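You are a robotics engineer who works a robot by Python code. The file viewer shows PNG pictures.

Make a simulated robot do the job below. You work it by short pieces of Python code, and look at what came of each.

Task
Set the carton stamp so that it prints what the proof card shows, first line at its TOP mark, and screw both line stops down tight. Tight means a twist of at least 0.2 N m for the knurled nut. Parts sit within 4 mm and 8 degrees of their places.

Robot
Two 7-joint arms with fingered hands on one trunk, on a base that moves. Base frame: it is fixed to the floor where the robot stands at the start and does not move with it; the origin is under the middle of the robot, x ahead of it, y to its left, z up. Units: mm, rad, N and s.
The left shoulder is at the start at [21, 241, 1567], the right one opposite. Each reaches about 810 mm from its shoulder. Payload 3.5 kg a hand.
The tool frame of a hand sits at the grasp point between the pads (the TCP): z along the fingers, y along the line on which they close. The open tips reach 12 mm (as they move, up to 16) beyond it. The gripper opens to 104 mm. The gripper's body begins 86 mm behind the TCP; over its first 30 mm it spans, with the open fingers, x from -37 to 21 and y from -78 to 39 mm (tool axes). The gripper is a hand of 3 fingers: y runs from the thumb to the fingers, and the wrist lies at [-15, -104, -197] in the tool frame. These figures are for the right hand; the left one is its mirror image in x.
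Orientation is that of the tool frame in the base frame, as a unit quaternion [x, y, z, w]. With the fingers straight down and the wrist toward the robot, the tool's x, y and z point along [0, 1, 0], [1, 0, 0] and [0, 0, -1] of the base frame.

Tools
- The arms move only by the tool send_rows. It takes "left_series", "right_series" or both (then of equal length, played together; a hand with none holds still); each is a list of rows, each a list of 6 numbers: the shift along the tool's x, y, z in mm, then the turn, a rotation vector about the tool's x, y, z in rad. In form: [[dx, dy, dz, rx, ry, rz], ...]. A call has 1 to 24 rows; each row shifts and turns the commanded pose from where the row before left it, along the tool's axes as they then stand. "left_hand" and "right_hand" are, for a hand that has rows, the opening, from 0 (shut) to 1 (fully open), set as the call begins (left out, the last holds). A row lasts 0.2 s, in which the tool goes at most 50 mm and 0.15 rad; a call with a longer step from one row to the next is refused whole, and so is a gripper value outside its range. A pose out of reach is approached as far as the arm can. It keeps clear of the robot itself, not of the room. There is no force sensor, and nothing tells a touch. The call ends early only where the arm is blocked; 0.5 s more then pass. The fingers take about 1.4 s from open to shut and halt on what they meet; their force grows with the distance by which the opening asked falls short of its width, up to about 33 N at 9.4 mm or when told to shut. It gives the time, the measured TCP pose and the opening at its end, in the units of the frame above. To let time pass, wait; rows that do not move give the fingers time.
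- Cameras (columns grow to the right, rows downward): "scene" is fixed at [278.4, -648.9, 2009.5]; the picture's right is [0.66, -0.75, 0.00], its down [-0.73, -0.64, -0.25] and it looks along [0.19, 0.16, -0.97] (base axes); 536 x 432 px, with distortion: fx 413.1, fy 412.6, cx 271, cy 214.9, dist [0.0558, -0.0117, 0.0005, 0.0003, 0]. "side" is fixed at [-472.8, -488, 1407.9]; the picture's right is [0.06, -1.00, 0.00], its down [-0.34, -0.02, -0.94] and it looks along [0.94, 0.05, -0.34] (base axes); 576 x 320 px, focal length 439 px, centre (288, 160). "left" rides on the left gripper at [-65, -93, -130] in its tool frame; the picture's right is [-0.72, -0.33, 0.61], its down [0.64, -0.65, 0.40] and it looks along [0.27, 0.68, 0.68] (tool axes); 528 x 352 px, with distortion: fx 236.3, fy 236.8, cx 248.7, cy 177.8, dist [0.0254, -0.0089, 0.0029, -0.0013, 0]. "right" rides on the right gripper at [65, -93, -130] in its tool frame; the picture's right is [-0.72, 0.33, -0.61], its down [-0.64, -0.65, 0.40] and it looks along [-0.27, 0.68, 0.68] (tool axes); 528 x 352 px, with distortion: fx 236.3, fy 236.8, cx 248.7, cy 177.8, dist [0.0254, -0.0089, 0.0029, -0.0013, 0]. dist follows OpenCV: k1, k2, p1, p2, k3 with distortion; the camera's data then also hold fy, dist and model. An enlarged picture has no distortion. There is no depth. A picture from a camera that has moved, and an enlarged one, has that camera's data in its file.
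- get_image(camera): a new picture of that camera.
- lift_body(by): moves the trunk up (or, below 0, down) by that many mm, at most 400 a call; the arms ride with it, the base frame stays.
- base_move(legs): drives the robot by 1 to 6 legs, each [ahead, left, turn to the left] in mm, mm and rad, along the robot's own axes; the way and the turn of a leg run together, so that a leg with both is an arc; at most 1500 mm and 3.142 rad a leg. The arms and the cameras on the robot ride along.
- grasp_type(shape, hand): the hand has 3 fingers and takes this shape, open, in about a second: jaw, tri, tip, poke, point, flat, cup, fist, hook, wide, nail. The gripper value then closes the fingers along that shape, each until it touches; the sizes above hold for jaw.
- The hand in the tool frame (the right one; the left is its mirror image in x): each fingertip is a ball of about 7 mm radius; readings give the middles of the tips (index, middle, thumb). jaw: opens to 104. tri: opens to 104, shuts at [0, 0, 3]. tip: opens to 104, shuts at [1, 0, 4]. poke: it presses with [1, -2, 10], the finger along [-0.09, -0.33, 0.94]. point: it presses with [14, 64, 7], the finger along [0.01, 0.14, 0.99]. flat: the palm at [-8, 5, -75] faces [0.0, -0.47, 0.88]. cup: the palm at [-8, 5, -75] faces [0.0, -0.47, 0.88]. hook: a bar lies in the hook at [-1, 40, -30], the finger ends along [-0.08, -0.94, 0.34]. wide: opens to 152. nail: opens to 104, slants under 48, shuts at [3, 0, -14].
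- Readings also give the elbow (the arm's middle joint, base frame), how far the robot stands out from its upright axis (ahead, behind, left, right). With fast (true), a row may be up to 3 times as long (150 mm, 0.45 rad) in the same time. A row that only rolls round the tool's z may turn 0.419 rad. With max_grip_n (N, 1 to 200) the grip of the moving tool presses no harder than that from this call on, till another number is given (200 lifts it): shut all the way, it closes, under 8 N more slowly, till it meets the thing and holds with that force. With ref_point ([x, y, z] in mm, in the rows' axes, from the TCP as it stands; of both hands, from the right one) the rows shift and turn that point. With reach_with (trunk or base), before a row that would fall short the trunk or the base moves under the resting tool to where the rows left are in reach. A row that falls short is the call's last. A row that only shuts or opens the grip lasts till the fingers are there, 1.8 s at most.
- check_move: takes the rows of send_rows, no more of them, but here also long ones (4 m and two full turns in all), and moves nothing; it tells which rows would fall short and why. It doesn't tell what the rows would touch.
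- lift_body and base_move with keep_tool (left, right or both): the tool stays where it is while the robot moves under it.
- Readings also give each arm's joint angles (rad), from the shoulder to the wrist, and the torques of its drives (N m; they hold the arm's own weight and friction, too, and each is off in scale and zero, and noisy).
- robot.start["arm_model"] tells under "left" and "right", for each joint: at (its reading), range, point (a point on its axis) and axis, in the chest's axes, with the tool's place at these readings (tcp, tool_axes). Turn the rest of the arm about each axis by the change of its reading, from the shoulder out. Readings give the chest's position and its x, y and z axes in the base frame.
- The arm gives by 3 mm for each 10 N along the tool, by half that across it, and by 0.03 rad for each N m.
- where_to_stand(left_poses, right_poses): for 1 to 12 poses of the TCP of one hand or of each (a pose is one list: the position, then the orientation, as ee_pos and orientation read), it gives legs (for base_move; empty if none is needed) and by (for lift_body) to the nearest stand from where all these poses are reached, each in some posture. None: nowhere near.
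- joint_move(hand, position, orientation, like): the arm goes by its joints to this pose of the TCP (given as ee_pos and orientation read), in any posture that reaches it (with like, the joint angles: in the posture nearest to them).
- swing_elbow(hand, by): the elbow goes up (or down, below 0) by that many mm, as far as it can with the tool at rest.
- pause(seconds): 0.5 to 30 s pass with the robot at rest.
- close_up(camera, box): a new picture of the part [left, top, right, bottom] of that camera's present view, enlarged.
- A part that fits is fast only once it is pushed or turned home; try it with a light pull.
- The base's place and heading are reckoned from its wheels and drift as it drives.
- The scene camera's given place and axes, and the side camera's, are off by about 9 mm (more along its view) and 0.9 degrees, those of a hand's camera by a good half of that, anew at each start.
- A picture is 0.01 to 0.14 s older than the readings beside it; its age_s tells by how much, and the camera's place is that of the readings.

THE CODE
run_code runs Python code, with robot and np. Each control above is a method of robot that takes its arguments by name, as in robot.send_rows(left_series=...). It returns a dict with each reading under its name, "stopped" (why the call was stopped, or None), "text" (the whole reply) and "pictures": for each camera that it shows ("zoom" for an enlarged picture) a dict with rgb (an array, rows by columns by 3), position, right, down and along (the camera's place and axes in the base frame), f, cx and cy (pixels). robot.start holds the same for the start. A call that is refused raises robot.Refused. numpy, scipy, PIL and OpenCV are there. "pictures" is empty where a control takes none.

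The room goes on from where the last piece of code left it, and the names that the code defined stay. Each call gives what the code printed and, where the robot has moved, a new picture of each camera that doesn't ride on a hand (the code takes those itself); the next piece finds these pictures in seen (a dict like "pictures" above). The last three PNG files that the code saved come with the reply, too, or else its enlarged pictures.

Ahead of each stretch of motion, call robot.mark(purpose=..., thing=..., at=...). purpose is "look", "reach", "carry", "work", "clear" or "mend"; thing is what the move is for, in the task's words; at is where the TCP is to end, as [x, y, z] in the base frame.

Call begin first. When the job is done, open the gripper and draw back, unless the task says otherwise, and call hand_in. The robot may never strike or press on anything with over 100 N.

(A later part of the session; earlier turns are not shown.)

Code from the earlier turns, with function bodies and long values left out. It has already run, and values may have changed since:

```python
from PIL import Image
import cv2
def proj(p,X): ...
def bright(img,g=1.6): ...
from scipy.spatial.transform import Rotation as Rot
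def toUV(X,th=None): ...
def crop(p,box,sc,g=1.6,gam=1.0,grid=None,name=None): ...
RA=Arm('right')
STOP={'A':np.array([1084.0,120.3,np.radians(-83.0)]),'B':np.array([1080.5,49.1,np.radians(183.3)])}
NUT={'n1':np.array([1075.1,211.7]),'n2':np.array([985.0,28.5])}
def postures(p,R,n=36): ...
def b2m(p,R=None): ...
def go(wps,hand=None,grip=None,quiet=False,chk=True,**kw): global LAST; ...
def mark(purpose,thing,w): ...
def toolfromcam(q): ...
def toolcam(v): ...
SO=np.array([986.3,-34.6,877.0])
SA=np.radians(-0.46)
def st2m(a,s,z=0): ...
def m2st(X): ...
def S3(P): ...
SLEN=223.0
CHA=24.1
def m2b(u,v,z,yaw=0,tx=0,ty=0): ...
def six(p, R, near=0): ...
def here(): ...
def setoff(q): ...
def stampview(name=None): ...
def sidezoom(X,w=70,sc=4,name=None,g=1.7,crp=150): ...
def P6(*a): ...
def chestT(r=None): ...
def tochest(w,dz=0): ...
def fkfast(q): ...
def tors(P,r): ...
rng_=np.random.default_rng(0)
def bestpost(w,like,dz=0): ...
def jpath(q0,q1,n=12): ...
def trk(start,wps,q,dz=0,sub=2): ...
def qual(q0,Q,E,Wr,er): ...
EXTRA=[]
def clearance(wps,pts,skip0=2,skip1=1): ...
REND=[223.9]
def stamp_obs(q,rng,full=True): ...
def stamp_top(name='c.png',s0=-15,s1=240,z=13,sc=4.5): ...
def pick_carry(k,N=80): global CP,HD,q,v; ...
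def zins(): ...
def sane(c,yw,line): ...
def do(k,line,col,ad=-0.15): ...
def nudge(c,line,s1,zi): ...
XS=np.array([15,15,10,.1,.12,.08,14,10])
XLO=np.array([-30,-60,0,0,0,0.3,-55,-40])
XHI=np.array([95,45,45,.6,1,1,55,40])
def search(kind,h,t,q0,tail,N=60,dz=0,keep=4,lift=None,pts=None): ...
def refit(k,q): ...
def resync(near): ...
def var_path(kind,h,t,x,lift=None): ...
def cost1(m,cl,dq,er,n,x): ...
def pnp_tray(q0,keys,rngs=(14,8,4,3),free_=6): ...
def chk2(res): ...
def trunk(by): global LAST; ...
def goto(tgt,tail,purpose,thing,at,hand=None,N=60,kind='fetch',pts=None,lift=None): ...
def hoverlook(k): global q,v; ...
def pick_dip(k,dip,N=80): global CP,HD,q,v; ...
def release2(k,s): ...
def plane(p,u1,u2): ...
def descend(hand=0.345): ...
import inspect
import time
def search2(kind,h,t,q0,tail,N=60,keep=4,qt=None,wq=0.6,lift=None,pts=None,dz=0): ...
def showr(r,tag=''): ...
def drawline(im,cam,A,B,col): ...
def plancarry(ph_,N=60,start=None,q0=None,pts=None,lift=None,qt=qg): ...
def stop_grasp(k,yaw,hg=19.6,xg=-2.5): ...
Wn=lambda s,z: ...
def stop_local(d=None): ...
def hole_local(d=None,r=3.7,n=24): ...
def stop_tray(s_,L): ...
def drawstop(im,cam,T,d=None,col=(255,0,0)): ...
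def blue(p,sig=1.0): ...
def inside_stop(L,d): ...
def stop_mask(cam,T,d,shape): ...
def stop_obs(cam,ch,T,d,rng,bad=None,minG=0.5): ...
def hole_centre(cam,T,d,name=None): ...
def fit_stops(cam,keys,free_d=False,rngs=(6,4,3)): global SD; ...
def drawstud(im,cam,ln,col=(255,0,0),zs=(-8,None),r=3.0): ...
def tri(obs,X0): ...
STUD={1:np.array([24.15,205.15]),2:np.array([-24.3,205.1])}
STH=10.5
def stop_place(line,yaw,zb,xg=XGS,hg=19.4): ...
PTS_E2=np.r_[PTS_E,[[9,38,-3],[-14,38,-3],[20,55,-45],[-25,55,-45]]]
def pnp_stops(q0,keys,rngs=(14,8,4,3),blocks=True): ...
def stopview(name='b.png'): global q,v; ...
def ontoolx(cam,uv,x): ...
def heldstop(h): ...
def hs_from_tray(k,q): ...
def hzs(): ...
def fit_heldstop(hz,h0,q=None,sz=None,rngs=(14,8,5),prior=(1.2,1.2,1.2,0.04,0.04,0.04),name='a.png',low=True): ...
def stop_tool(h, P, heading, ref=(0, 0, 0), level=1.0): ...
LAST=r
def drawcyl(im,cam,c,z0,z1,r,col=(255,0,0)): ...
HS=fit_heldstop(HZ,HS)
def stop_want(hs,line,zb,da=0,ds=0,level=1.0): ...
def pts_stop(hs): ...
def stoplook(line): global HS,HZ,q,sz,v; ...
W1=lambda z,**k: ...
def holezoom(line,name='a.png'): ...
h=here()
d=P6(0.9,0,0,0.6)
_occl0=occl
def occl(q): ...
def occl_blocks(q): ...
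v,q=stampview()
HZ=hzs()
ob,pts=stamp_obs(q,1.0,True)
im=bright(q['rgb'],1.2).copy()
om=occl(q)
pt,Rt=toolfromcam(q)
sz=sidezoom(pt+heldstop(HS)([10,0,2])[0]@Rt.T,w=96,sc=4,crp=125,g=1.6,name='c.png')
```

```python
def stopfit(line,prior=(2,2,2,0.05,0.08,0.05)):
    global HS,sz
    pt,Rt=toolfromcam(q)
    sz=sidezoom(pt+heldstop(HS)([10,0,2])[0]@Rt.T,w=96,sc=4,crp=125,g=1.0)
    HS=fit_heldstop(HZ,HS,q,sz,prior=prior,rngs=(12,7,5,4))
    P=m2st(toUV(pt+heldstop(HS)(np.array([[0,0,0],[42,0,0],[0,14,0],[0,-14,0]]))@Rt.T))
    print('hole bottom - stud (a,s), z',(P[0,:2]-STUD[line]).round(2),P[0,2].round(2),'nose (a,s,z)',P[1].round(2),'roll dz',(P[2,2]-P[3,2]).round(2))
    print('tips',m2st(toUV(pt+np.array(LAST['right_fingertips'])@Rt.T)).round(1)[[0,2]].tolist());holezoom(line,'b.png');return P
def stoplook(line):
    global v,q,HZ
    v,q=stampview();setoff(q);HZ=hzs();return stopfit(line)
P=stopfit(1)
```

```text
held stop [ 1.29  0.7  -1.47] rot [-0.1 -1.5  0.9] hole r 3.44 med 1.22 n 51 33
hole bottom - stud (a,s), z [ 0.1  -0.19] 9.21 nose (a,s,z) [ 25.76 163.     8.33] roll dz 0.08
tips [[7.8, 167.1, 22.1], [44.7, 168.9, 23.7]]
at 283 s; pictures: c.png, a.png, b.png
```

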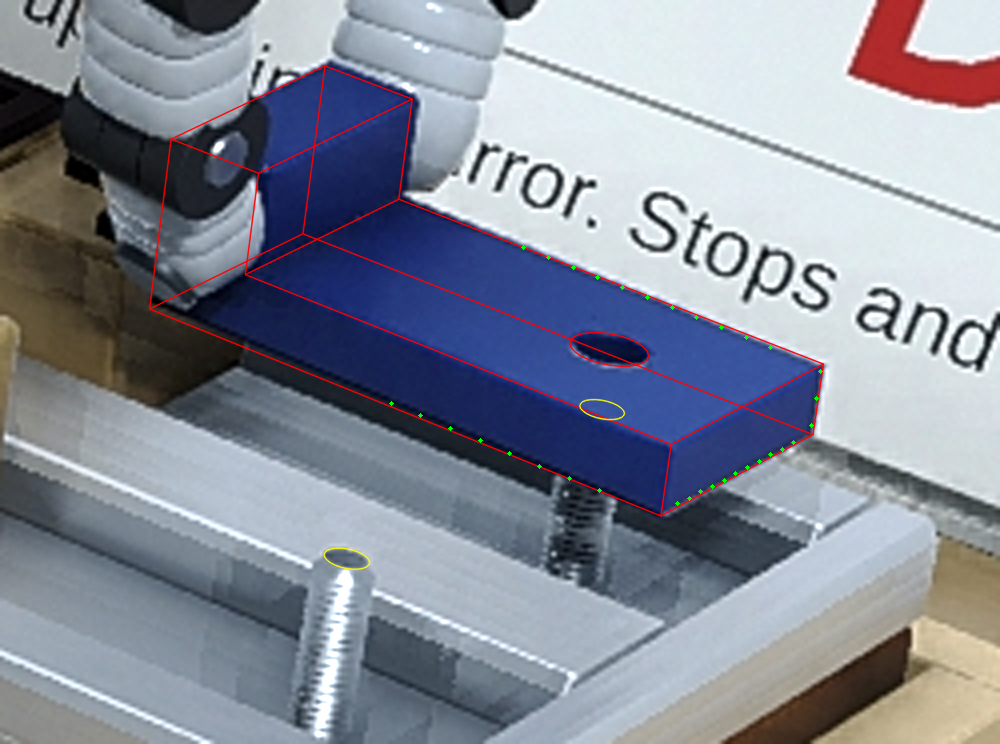

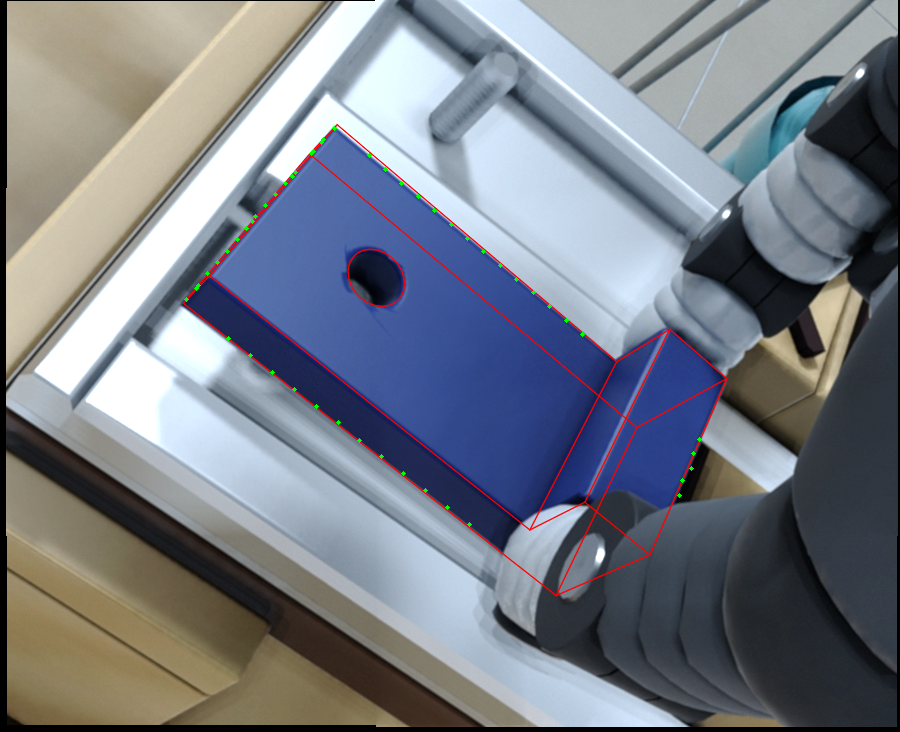

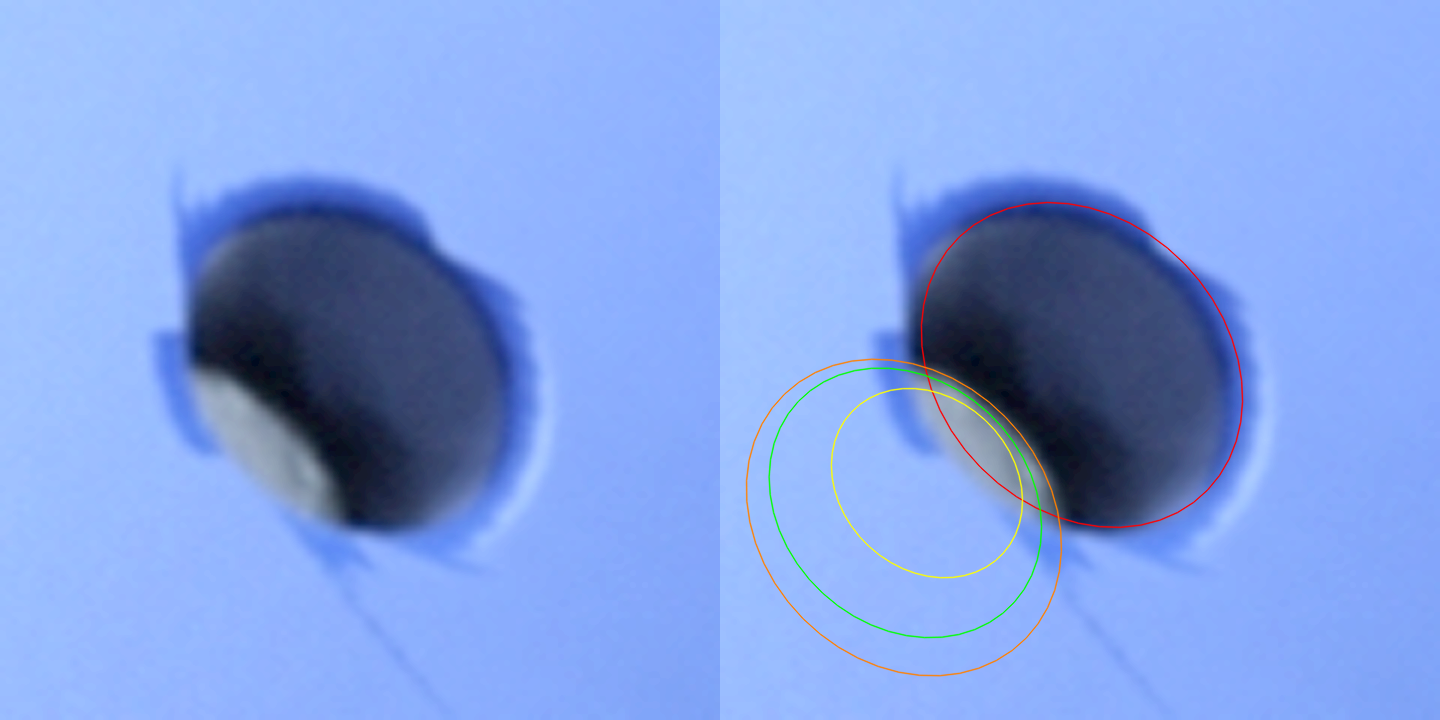

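```python
h=here()
r=go([h+P6(-0.3,0,-2.0),h+P6(-0.8,0,-5.0,0.3,0,-0.5)],chk=False)
P=stoplook(1)
```

```text
t 283.6 at [1009.6 -199.4  895.7  178.8] err [1.7 0.  0.2] [-0.0092  0.0016 -0.0024] w 22.0 [[0.9, 18.5, 4.5], [-8.6, -3.1, -59.2], [2.0, -18.4, 2.9]] q [-0.63  1.49 -1.12  1.34 -0.05  0.78 -0.28] elb [1058. -111. 1364.]
stamp pnp: n 31 pts 1 med 0.29 pt res [-0.1  0. ] vs reading [ 1.5 -0.2 -1. ]
seen tool [1011.15 -200.73  895.35  178.73   -0.24    2.26] off [ 3.25 -1.27 -0.09 -0.18 -0.37  0.31]
held stop [ 1.23  0.68 -1.67] rot [ 0.2 -0.9  1.1] hole r 3.49 med 1.28 n 49 33
hole bottom - stud (a,s), z [ 0.07 -0.63] 3.06 nose (a,s,z) [ 25.63 162.55   2.06] roll dz 0.03
tips [[7.7, 166.7, 15.7], [44.5, 168.3, 17.2]]
at 284 s; pictures: scene, side, c.png, a.png, b.png
```

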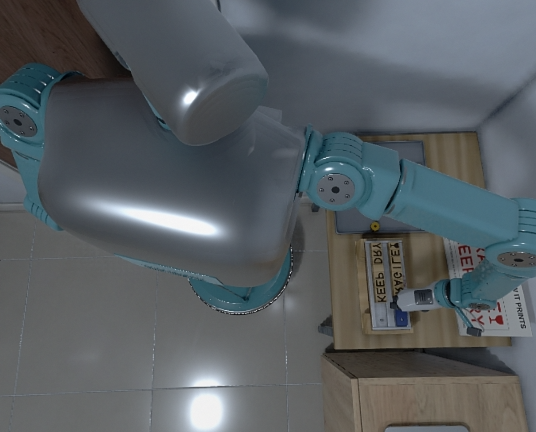

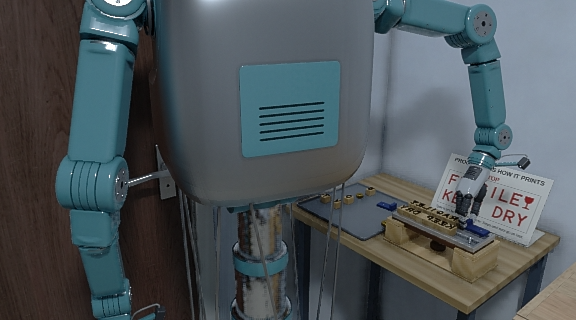

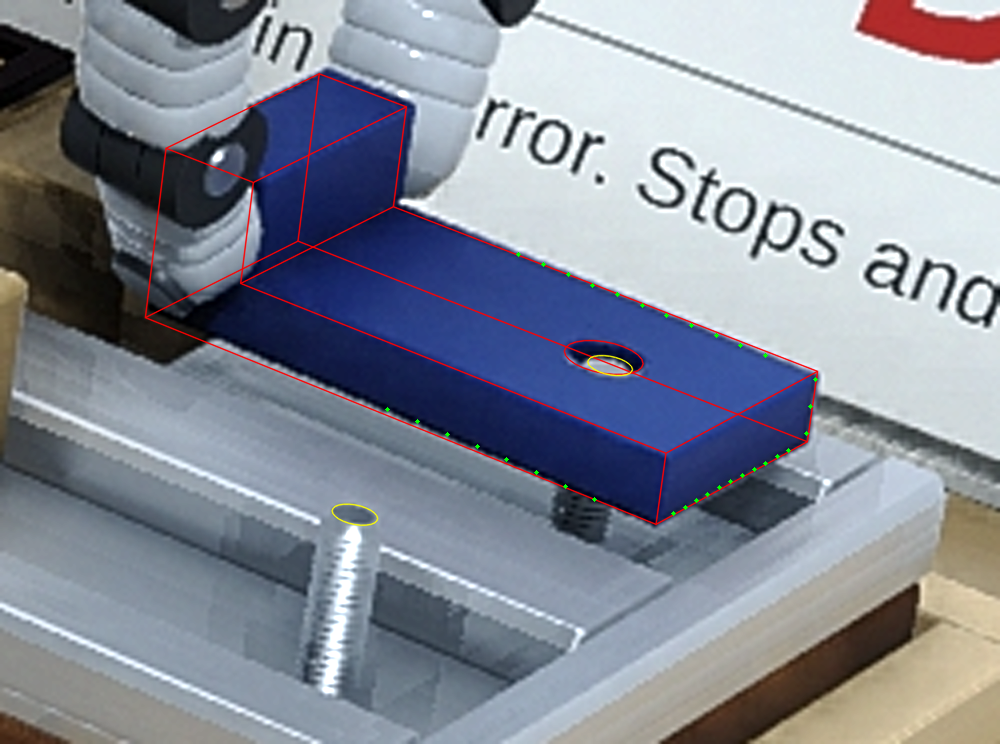

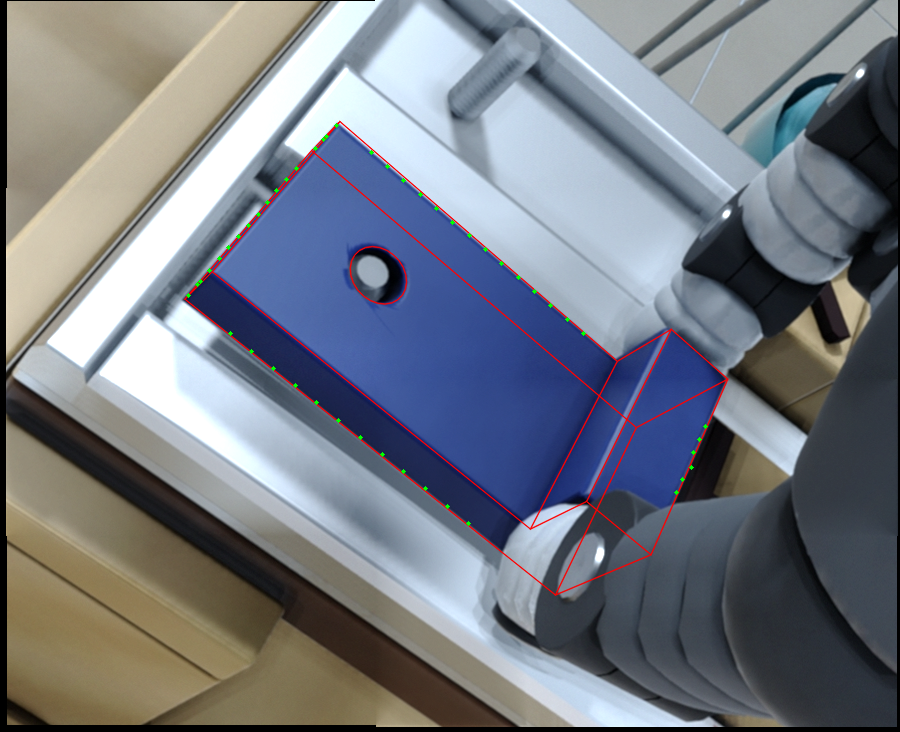

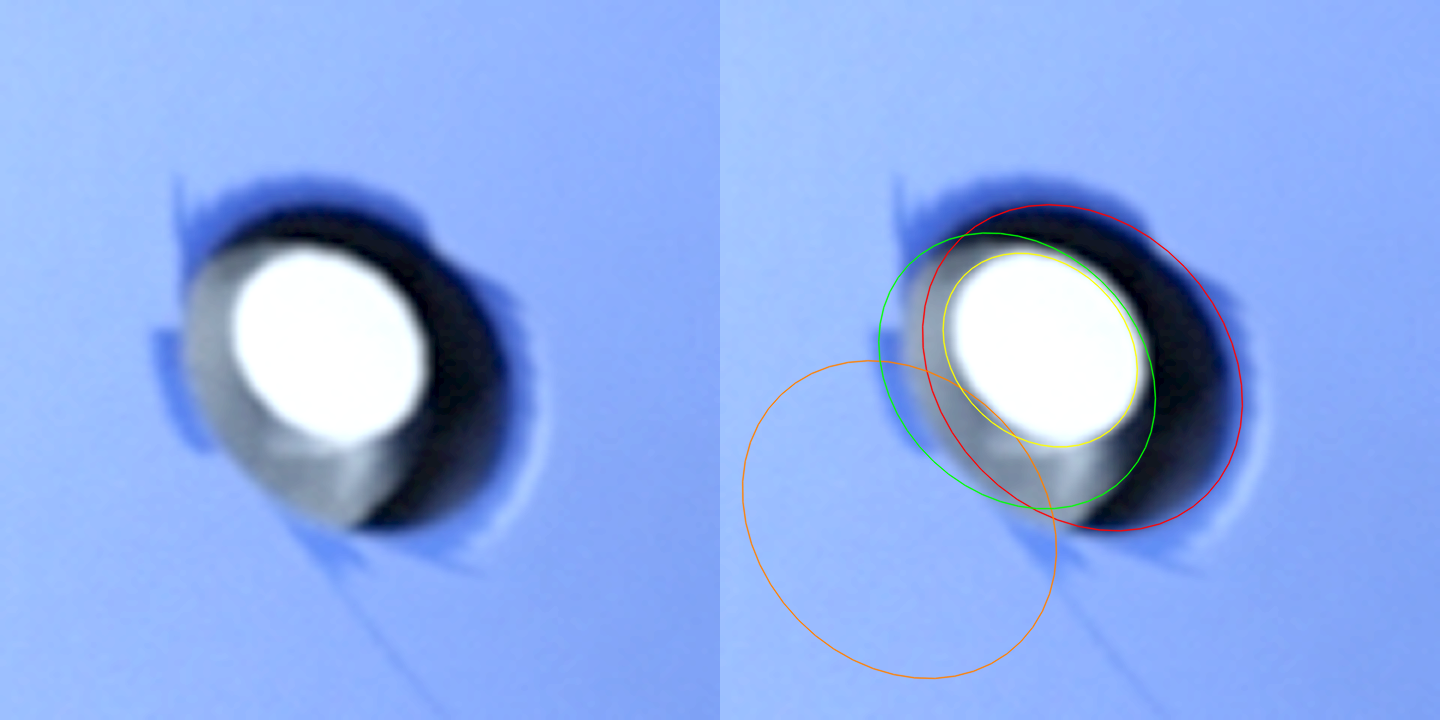

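```python
h=here();d=P6(-1.7,-0.5,0,1.2,0,-0.7)
r=go([h+d,h+d+P6(0,0,-1.5),h+d+P6(0,0,-4.5)],chk=False)
P=stoplook(1)
```

```text
t 284.6 at [1008.7 -201.4  891.5  180. ] err [ 2.5 -1.5  0.5] [-0.0062  0.0024 -0.0018] w 21.9 [[0.9, 18.5, 4.5], [-8.6, -3.1, -59.2], [0.6, -18.2, 2.7]] q [-0.63  1.48 -1.12  1.33 -0.06  0.77 -0.31] elb [1054. -115. 1361.]
stamp pnp: n 25 pts 1 med 0.22 pt res [-0.1 -0. ] vs reading [ 0.7 -1.2 -0.4]
seen tool [1009.21 -202.51  891.27  180.02   -0.25    1.4 ] off [ 3.01 -2.54  0.33 -0.09 -0.38  0.16]
held stop [ 0.52  0.78 -1.4 ] rot [ 0.2 -0.7 -0.5] hole r 3.98 med 0.83 n 46 32
hole bottom - stud (a,s), z [-0.06  0.3 ] -1.74 nose (a,s,z) [ 23.37 163.46  -2.28] roll dz 0.05
tips [[5.7, 168.9, 11.6], [42.5, 168.2, 13.2]]
at 285 s; pictures: scene, side, c.png, a.png, b.png
```

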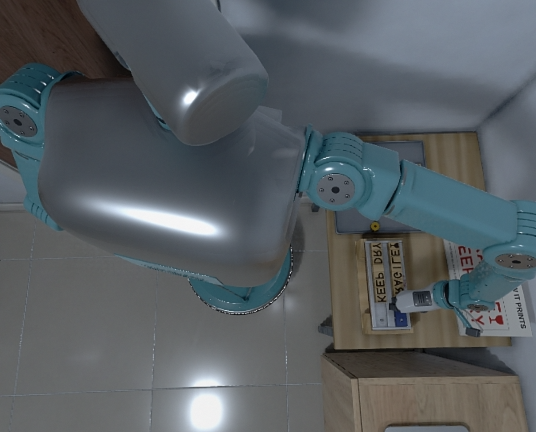

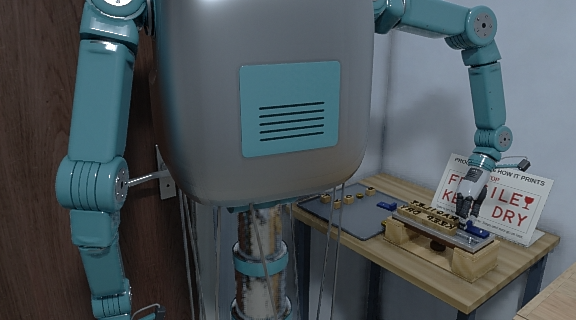

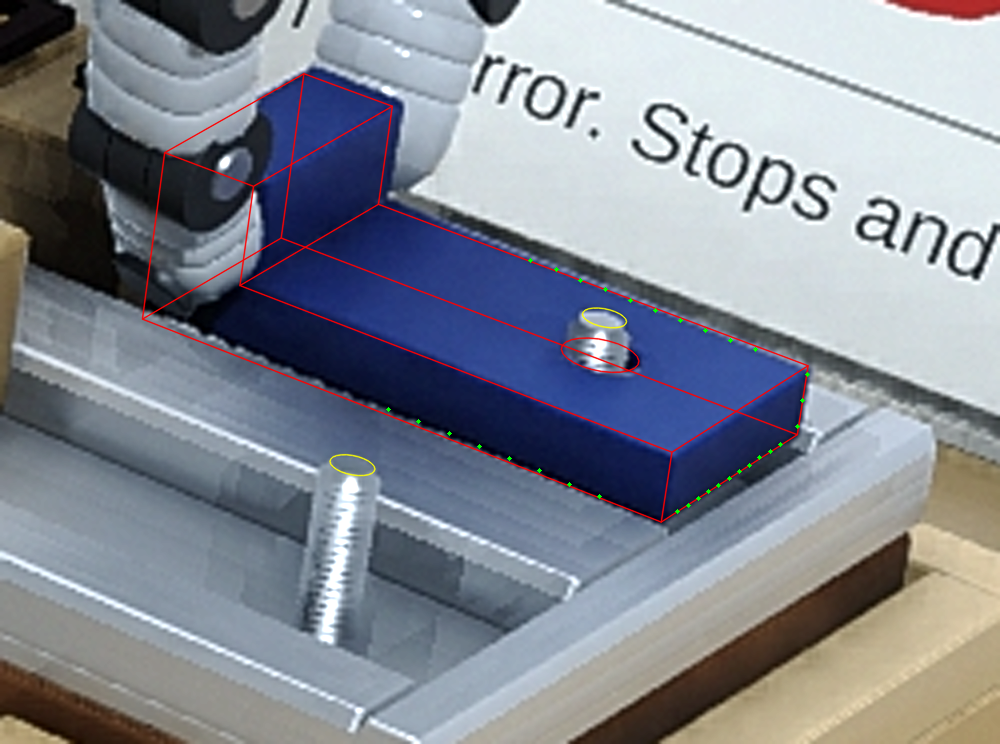

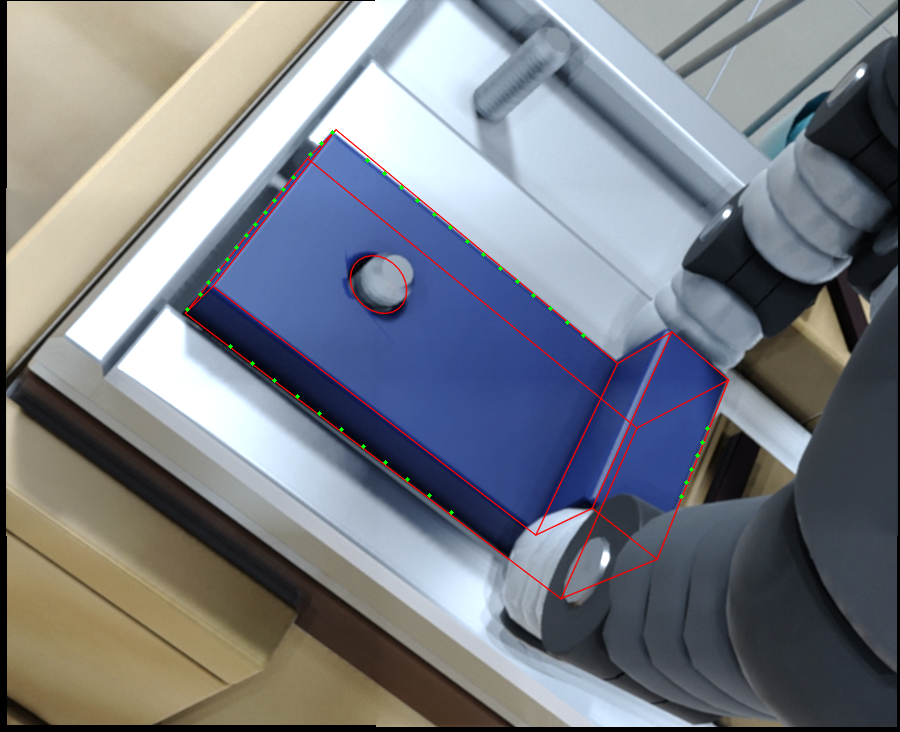

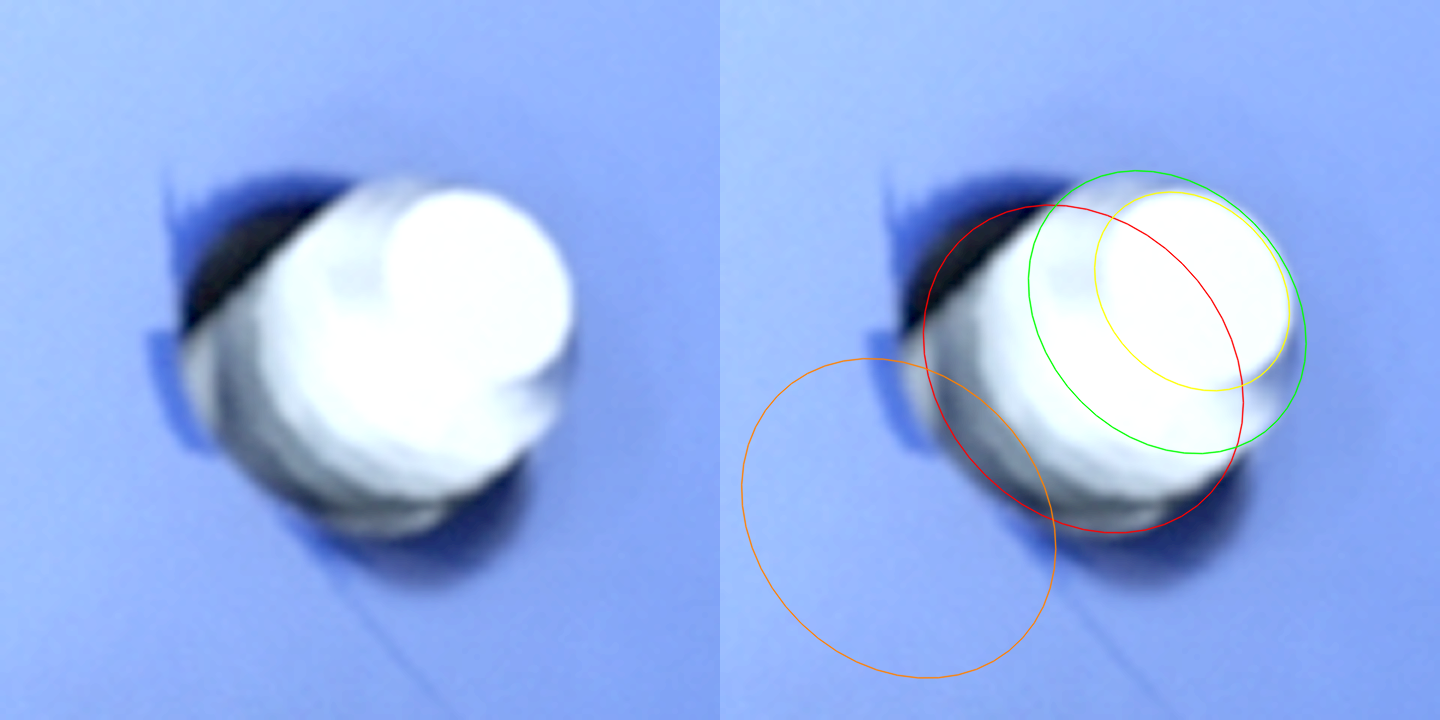

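```python
h=here()
r=go([h+P6(0.3,0,-2.0),h+P6(0.4,0,-4.2,0,0,-0.6)],chk=False)
v,q=stampview();setoff(q);pt,Rt=toolfromcam(q);print(m2st(toUV(pt+heldstop(HS)(np.array([[0,0,0],[42,0,0]]))@Rt.T)).round(1))
sz=sidezoom(S3([24,195,3]),w=96,sc=4,crp=125,g=1.6,name='c.png')
z_=m2st(toUV(pt+heldstop(HS)([42,0,0])@Rt.T))[0,2];assert z_<-4.8
mark('clear','line stop',here()+P6(0,0,24));r=go([here()],hand=0.34,chk=False)
def stop_st(line): return lambda L:S3(np.c_[STUD[line][0]-np.atleast_2d(L)[:,1],STUD[line][1]-np.atleast_2d(L)[:,0],np.atleast_2d(L)[:,2]-8])
sz=sidezoom(S3([24,195,3]),w=96,sc=4,crp=125,g=1.6);im=sz['rgb'].copy();drawstop(im,sz,stop_st(1));Image.fromarray(im).save('b.png')
HZ=hzs();Image.fromarray(bright(HZ['rgb'],1.5)).save('a.png')
```

```text
t 285.3 at [1007.4 -202.1  888.2  180. ] err [ 0.8 -2.2  1.4] [-0.0059  0.0025 -0.0018] w 22.0 [[0.9, 18.5, 4.5], [-8.6, -3.1, -59.2], [0.6, -18.2, 2.7]] q [-0.63  1.46 -1.11  1.31 -0.07  0.78 -0.31] elb [1054. -116. 1356.]
stamp pnp: n 26 pts 1 med 0.29 pt res [-0.2  0.1] vs reading [ 1.4 -0.1 -0.7]
seen tool [1008.48 -202.26  887.62  180.05   -0.28    1.06] off [ 1.88 -2.29  0.88 -0.07 -0.41  0.42]
[[ 23.4 205.1  -5.6]
 [ 22.6 163.1  -5.9]]
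t 286.8 at [1007.5 -202.3  887.7  180. ] err [ 1.  -2.3  0.9] [-0.0071  0.0051 -0.0018] w 38.8 [[-0.3, 26.6, 4.0], [-8.9, -3.5, -48.5], [-0.4, -26.8, 2.8]] q [-0.63  1.46 -1.11  1.31 -0.07  0.78 -0.31] elb [1054. -116. 1356.]
at 287 s; pictures: scene, side, c.png, b.png, a.png
```

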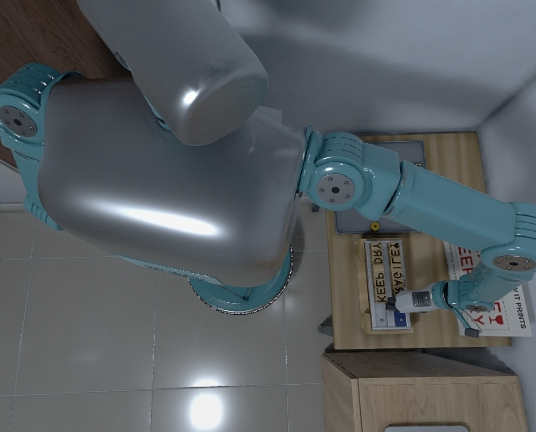

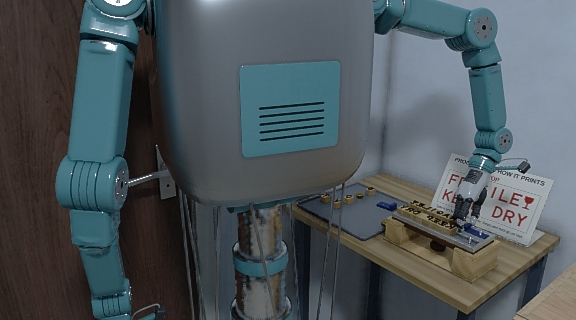

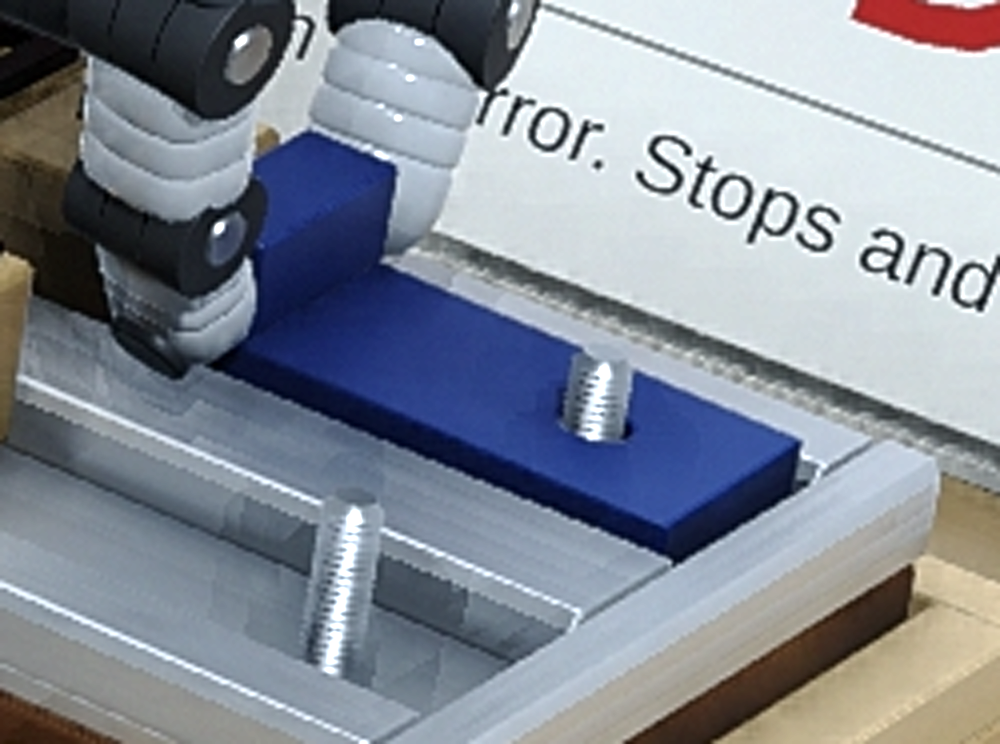

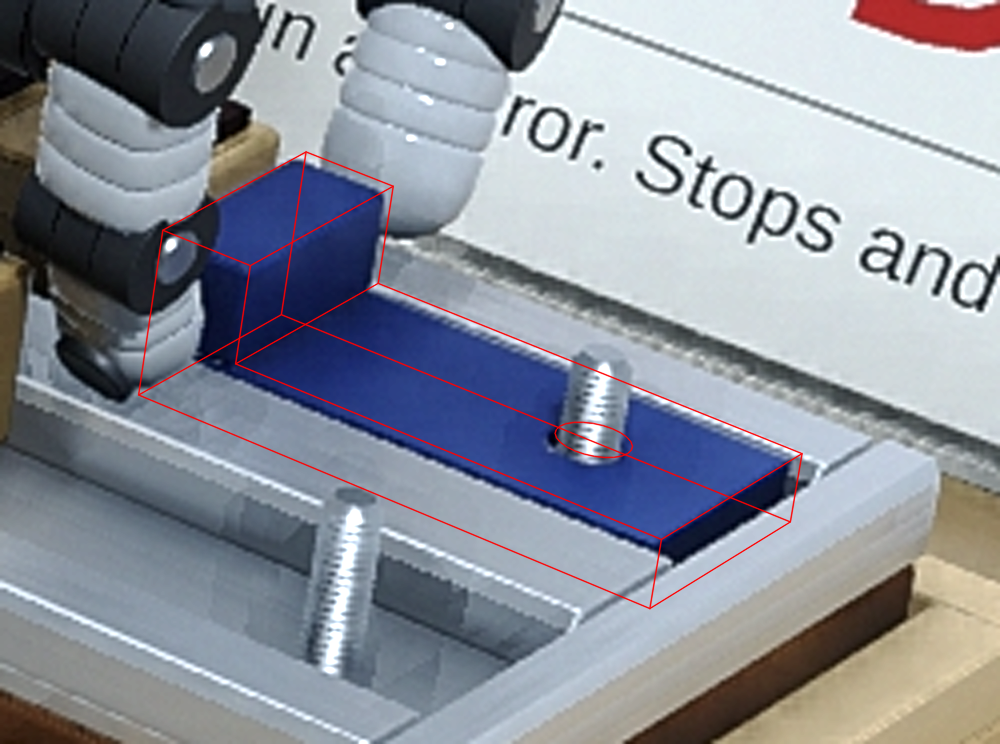

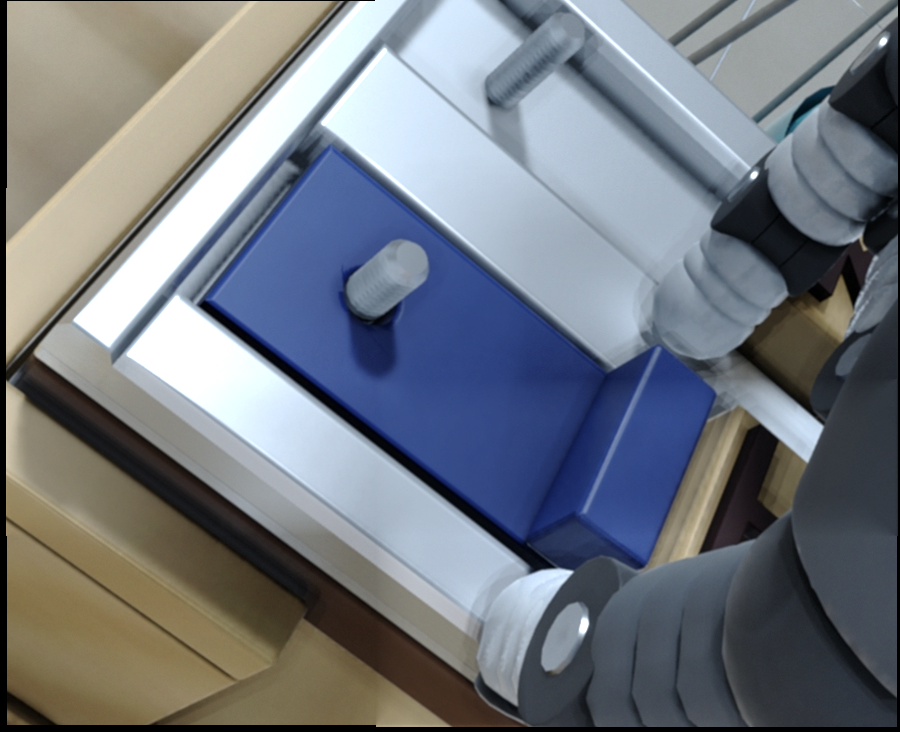

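```python
EXTRA.append((*st2m(CHA,168.2)[:2],SA,14,5,SO[2]+12))
NUT['n2']=np.array([983.0,27.1])
GP=stop_grasp('A',np.degrees(STOP['A'][2])+90,19.0,0.5);print(GP)
hs0=np.array([0.6,0.5,-0.8,0,-0.04,0]);PH=stop_want(hs0,2,16.5,level=0.8)-P6(2,-1.8,0.3,-0.3);print(PH)
q0=np.array(LAST['right_joint angles'])
F=search2('fetch',here(),GP+P6(0,0,30),q0,[GP],70,4,None,pts=PTS_E2)
sA=STOP.pop('A');opts=[]
for f in F:
    showr(f,'F')
    Cc=search2('carry',GP,PH,f[4][-1],[PH-P6(0,0,22)],50,1,np.array([-0.4,1.45,-1.35,1.35,0,0.75,-0.3]),0.3,pts=pts_stop(hs0));showr(Cc[0],'   C');opts.append((f[0]+Cc[0][0],f,Cc[0]))
STOP['A']=sA
opts.sort(key=lambda o:o[0]);PL=chk2(opts)
print(np.array(PL[0][3]).round(0)[::2]);print(np.array(PL[1][3]).round(0)[::2])
```

```text
[1088.97221204   82.88719738  815.8           6.59596328    0.            0.        ]
[ 959.15452898 -200.28740436  910.57658249  179.84         -0.            1.83346494]
F 36.82 [  0.01 -61.53   1.07   0.27  19.67 195.01] 24 [ 19.4  38.7   1.6   0.1   0.7   0.9 -13.3 -28.3] [ 0.05 -0.29  1.15  1.57  2.86  0.68 -2.99]
   C 13.97 [  0.01 -70.41   0.27   0.05  13.34 186.95] 26 [ 60.9  31.1   0.    0.    0.3   0.9 -55.  -40. ] [-1.08  0.47  0.66  1.51  1.36 -1.52 -2.72]
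F 41.24 [  0.01 -79.33   1.72   0.29  23.49 211.71] 24 [ -2.1   1.3   4.5   0.    0.2   1.  -11.4  28. ] [ 0.05 -0.29  1.15  1.57  2.86  0.68 -2.99]
   C 14.19 [  0.01 -73.23   0.33   0.05  16.61 189.26] 26 [ 22.7 -10.5  27.3   0.    0.5   0.8 -54.8 -40. ] [-1.07  0.46  0.66  1.51  1.35 -1.53 -2.72]
F 49.07 [  0.01 -79.28   1.6    0.37  16.84 196.56] 25 [-30.   44.   34.8   0.4   0.5   0.8 -55.  -30.4] [ 0.05 -0.29  1.15  1.58  2.86  0.68 -2.99]
   C 14.04 [  0.01 -66.74   0.32   0.05  19.73 187.61] 26 [ 88.7   6.2  25.3   0.    0.3   0.9 -55.  -40. ] [-1.07  0.47  0.66  1.51  1.35 -1.53 -2.72]
F 62.75 [  0.01 -34.18   1.83   0.52  19.5  209.94] 24 [ 9.8 -7.4  4.4  0.2  0.3  1.   2.1 14.8] [-0.8   0.94 -0.32  1.6   2.86  1.08 -0.91]
   C 44.23 [  0.01   6.9    1.68   0.34  15.6  194.09] 25 [  2.8  22.5   0.    0.    0.3   0.8 -55.  -19.1] [-1.07  0.47  0.66  1.51 -1.78  1.52  0.42]
  check right hand would fall short: row 9, 10, 11, 12, 13 (row 9: joint 5 at its end (1 is at the shoulder); short by 5.0 mm and 0.035 rad; another posture of the arm  | right hand would fall short: row 21, 22, 23, 24 (row 21: joint 5 at its end (1 is at the shoulder); 
  check right hand would fall short: row 10, 11, 12, 13 (row 10: joint 5 at its end (1 is at the shoulder); short by 22.0 mm and 0.227 rad; another posture of the arm r | right hand would fall short: row 23, 24 (row 23: joint 5 at its end (1 is at the shoulder); short by
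  check right hand would fall short: row 10, 11, 12, 13 (row 10: joint 5 at its end (1 is at the shoulder); short by 19.0 mm and 0.209 rad; another posture of the arm r | right hand would fall short: row 24 (row 24: joint 5 at its end (1 is at the shoulder); short by 8.0
  check right hand would fall short: row 10, 11, 12, 13 (row 10: joint 5 at its end (1 is at the shoulder); short by 33.0 mm and 0.279 rad; another posture of the arm r | right hand would fall short: row 23, 24 (row 23: joint 5 at its end (1 is at the shoulder); short by
Traceback (most recent call last):
  File "code146", line 13, in <module>
    print(np.array(PL[0][3]).round(0)[::2]);print(np.array(PL[1][3]).round(0)[::2])
                   ~~^^^
TypeError: 'NoneType' object is not subscriptable
at 287 s; pictures: scene, side
```

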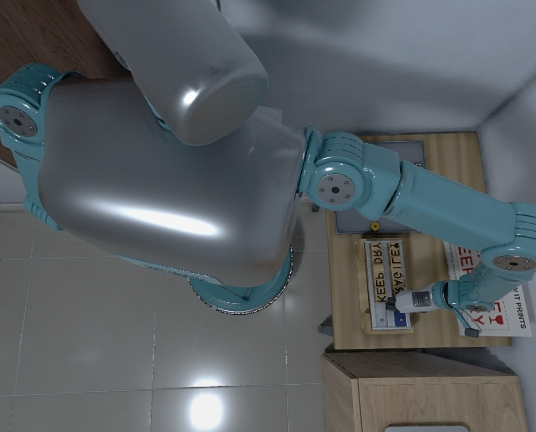

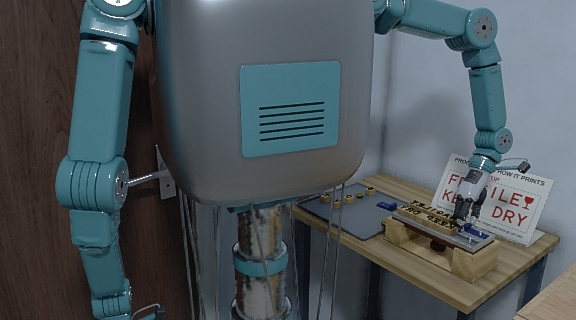

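```python
print(XLO,XHI,XS)
p_,R_=tochest(GP,0);Q,E,W_=postures(p_,R_,180);m=np.minimum(Q-RA.lim[:,0],RA.lim[:,1]-Q).min(1);cl=tors(E,55)
for sel in ((Q[:,5]<0),(Q[:,5]>0)):
    i=np.argsort(-np.where(sel&(cl>30),m,-1))[[0,20,50]];print(np.c_[Q[i],m[i],cl[i]].round(2))
t0=time.time()
F=search2('fetch',here(),GP+P6(0,0,30),q0,[GP],400,4,None,pts=PTS_E2)
for f in F: showr(f,'F')
print(time.time()-t0)
```

```text
[-30.  -60.    0.    0.    0.    0.3 -55.  -40. ] [95.  45.  45.   0.6  1.   1.  55.  40. ] [15.   15.   10.    0.1   0.12  0.08 14.   10.  ]
[[ -0.38   1.01  -0.57   1.59  -0.08  -0.98   2.2    0.77 183.92]
 [ -0.52   0.38   0.23   1.59  -0.21  -0.87   1.34   0.64  85.31]
 [  0.07   1.17  -1.25   1.59  -0.01  -0.99   2.54   0.46 200.03]]
[[-0.44  0.18  0.44  1.59  2.92  0.82 -2.1  -0.06 44.18]
 [-0.53  0.45  0.16  1.59  2.94  0.89 -1.7  -0.08 98.71]
 [ 0.75 -0.19  2.17  1.59 -3.    0.7   1.91 -0.14 55.38]]
F 32.94 [  0.01 -22.73   1.17   0.24  17.34 202.61] 25 [ 48.2 -34.5   7.2   0.3   0.5   1.  -44.4  -6.4] [-0.51  0.37  0.2   1.62  2.86  0.89 -1.76]
F 33.81 [  0.01 -79.56   1.97   0.21  21.65 203.43] 24 [ 2.4 -5.2  9.2  0.1  0.4  0.9 -4.7 -2.3] [ 0.05 -0.29  1.15  1.57  2.86  0.68 -2.99]
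F 35.13 [  0.01  66.55   1.64   0.28  17.6  211.08] 24 [ 32.4  45.    5.5   0.3   0.4   1.  -14.9  31. ] [-0.39 -0.12  0.73  1.61  2.86  0.73 -2.47]
F 46.83 [  0.01  -3.74   1.49   0.38  17.22 199.15] 25 [ 11.9  -0.8   5.7   0.3   0.4   0.8 -46.9 -15.9] [ 0.07 -0.39  1.49  1.62  2.86  0.53 -2.99]
25.026199340820312
at 287 s; pictures: none, as the robot has not moved
```

```python
h=here();up=[h+P6(0,0,8),h+P6(0,0,24),h+P6(0,4,50)]
Qu,_,_,_=trk(h,up,q0);qa=Qu[-1]
for like in ([-0.38,1.05,-0.57,1.7,-0.08,-1.05,2.2],[-0.1,1.15,-1.0,1.7,-0.05,-1.05,2.4]):
    qb=bestpost(GP+P6(0,0,32),np.array(like));print(qa.round(2),qb.round(2));jpath(qa,qb,12)
```

```text
[-0.71  1.65 -1.16  1.51  0.16  0.75 -0.49] [-0.44  1.12 -0.55  1.73 -0.03 -1.04  2.24]
   [1007. -196.  937.] tilt 1.0 elb [1071.  -82. 1393.] wrist cl [283.]
   [1010. -185.  908.] tilt 9.0 elb [1068.  -89. 1382.] wrist cl [269.]
   [1013. -169.  884.] tilt 17.0 elb [1065.  -96. 1370.] wrist cl [255.]
   [1016. -148.  863.] tilt 23.0 elb [1062. -101. 1358.] wrist cl [240.]
   [1020. -124.  846.] tilt 27.0 elb [1058. -106. 1346.] wrist cl [226.]
   [1024.  -97.  833.] tilt 30.0 elb [1053. -111. 1334.] wrist cl [212.]
   [1029.  -67.  824.] tilt 30.0 elb [1049. -114. 1322.] wrist cl [199.]
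   [1035.  -35.  819.] tilt 28.0 elb [1044. -117. 1310.] wrist cl [186.]
   [1045.   -3.  819.] tilt 24.0 elb [1038. -118. 1297.] wrist cl [174.]
   [1057.   29.  823.] tilt 17.0 elb [1033. -119. 1285.] wrist cl [163.]
   [1072.   58.  833.] tilt 9.0 elb [1027. -120. 1273.] wrist cl [154.]
   [1089.   83.  848.] tilt 0.0 elb [1020. -119. 1261.] wrist cl [147.]
[-0.71  1.65 -1.16  1.51  0.16  0.75 -0.49] [-0.1   1.25 -1.02  1.73  0.01 -1.04  2.46]
   [1007. -196.  937.] tilt 1.0 elb [1071.  -82. 1393.] wrist cl [283.]
   [1014. -191.  913.] tilt 11.0 elb [1069.  -88. 1385.] wrist cl [272.]
   [1020. -181.  892.] tilt 19.0 elb [1067.  -92. 1376.] wrist cl [260.]
   [1026. -166.  874.] tilt 26.0 elb [1064.  -96. 1366.] wrist cl [247.]
   [1030. -147.  858.] tilt 32.0 elb [1062.  -99. 1356.] wrist cl [235.]
   [1035. -123.  845.] tilt 34.0 elb [1060. -100. 1346.] wrist cl [222.]
   [1039.  -94.  835.] tilt 34.0 elb [1057. -100. 1335.] wrist cl [209.]
   [1045.  -62.  828.] tilt 32.0 elb [1055.  -99. 1324.] wrist cl [195.]
   [1053.  -27.  825.] tilt 27.0 elb [1052.  -96. 1314.] wrist cl [182.]
   [1063.   10.  827.] tilt 20.0 elb [1050.  -93. 1303.] wrist cl [170.]
   [1075.   47.  834.] tilt 11.0 elb [1047.  -88. 1292.] wrist cl [157.]
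   [1089.   83.  848.] tilt 0.0 elb [1045.  -82. 1282.] wrist cl [147.]
at 287 s; pictures: none, as the robot has not moved
```

```python
def jposes(q0,q1,n,near):
    c,Rc=chestT();out=[]
    for s in np.linspace(0,1,n):
        t_,R,P,A=fkfast(q0+(q1-q0)*s);w=b2m(c+Rc@t_,Rc@R);R_=Rc@R
        s6=six(c+Rc@t_,R_,near);near=s6[3];out.append(np.r_[w[:3],s6[3:]])
    return np.array(out)
qb=bestpost(GP+P6(0,0,32),np.array([-0.38,1.05,-0.57,1.7,-0.08,-1.05,2.2]));JP=jposes(qa,qb,13,180);print(JP.round(0))
def flip_path(a,b,x,kind):
    # a->b with a lean bump (tx,ty) peaking at fraction f of the turn
    tx,ty,f,du,dz,g=x;s=np.linspace(0,1,81)[:,None]
    top=max(a[2],b[2],935)+dz
    if kind=='fetch': cp=np.array([a[:3],[a[0]+du*.3,a[1]+10,top+25],[0.5*(a[0]+b[0])+du,0.4*a[1]+0.6*b[1],top+25],[b[0]+du*.2,b[1],b[2]+75],b[:3]])
    else: cp=np.array([a[:3],[a[0]+du*.2,a[1],top],[0.5*(a[0]+b[0])+du,0.5*(a[1]+b[1]),top+35],[b[0]+du*.1,b[1]+5,top+45],b[:3]])
    from scipy.special import comb
    sp=s**g;B=np.concatenate([comb(4,i)*sp**i*(1-sp)**(4-i) for i in range(5)],1);pos=B@cp
    k=np.log(0.5)/np.log(f);bump=np.sin(np.pi*s**k)**1.0
    ang=a[3:]+(b[3:]-a[3:])*s+bump*np.array([0,tx,ty]);Pp=np.c_[pos,ang]
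    ps=[m2b(*w) for w in Pp];d=np.array([max(np.linalg.norm(ps[i+1][0]-ps[i][0])/38,np.linalg.norm(Rot.from_matrix(ps[i][1].T@ps[i+1][1]).as_rotvec())/0.143) for i in range(80)])
    L=np.r_[0,np.cumsum(d)];n=int(np.ceil(L[-1]));tt=np.interp(L[-1]*np.arange(1,n+1)/n,L,np.arange(81))
    return list(np.stack([np.interp(tt,np.arange(81),Pp[:,i]) for i in range(6)],1))
def flip_search(kind,h,pre,t,q0,tail,pts,N=60,qt=None,x0=None):
    lo=np.array([-35,-35,0.25,-30,0,0.6]);hi=np.array([35,35,0.75,80,40,1.8])
    def ev(x):
        p=pre+flip_path(pre[-1],t,x,kind);cl,wall=clearance(p,pts,len(pre),1);Q,E,Wr,er=trk(h,p+tail,q0);ql=qual(q0,Q,E,Wr,er)
        return (cost1(*ql,len(p),np.r_[15,np.zeros(7)])+0.4*max(0,12-cl)+0.2*max(0,20-wall)+0.008*np.hypot(x[0],x[1])+0.002*abs(x[3])+(0 if qt is None else 0.3*np.linalg.norm(Q[-1]-qt)),ql+(cl,wall),x,p,Q)
    out=[ev(rng_.uniform(lo,hi)) for i in range(N)]+([ev(np.array(x0,float))] if x0 is not None else []);out.sort(key=lambda o:o[0]);out=out[:3]
    for j in range(3):
        for i in range(N//2):
            o=ev(np.clip(out[j][2]+(hi-lo)*0.1*rng_.normal(size=6)*(rng_.random(6)<0.5),lo,hi))
            if o[0]<out[j][0]: out[j]=o
    out.sort(key=lambda o:o[0]);return out
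t0=time.time()
F=flip_search('fetch',h,[h+P6(0,0,8),h+P6(0,0,24)],GP+P6(0,0,30),q0,[GP],PTS_E2,60)
for f in F: showr(f,'F')
print(time.time()-t0)
```

```text
[[1007. -196.  937.  180.    0.    1.]
 [1010. -186.  910.  171.    6.    6.]
 [1013. -172.  888.  160.   13.    9.]
 [1016. -154.  868.  148.   19.   10.]
 [1019. -133.  852.  134.   25.    8.]
 [1022. -109.  838.  119.   29.    4.]
 [1026.  -82.  828.  104.   30.   -1.]
 [1031.  -54.  822.   88.   29.   -6.]
 [1038.  -24.  819.   71.   25.   -9.]
 [1047.    5.  820.   55.   19.  -11.]
 [1059.   34.  825.   38.   13.  -10.]
 [1073.   60.  834.   22.    6.   -6.]
 [1089.   83.  848.    7.   -0.    0.]]
F 1.44 [  0.26 137.91   0.22   0.01  26.21 202.38] 26 [26.9 23.2  0.6 38.4 38.7  0.8] [-0.54  0.68 -0.07  1.59 -0.17 -0.93  1.74]
F 26.93 [  0.01 -80.07   0.7    0.17  24.04 179.32] 27 [-11.7 -35.    0.8  22.1  30.9   0.8] [ 0.05 -0.29  1.15  1.57  2.86  0.68 -2.99]
F 41.58 [  0.01 102.93   1.43   0.35  26.53 199.38] 25 [-28.7  -5.4   0.5  21.6  31.4   0.7] [-0.57  0.23  0.41  1.63  2.86  0.82 -1.96]
8.512925386428833
at 287 s; pictures: none, as the robot has not moved
```

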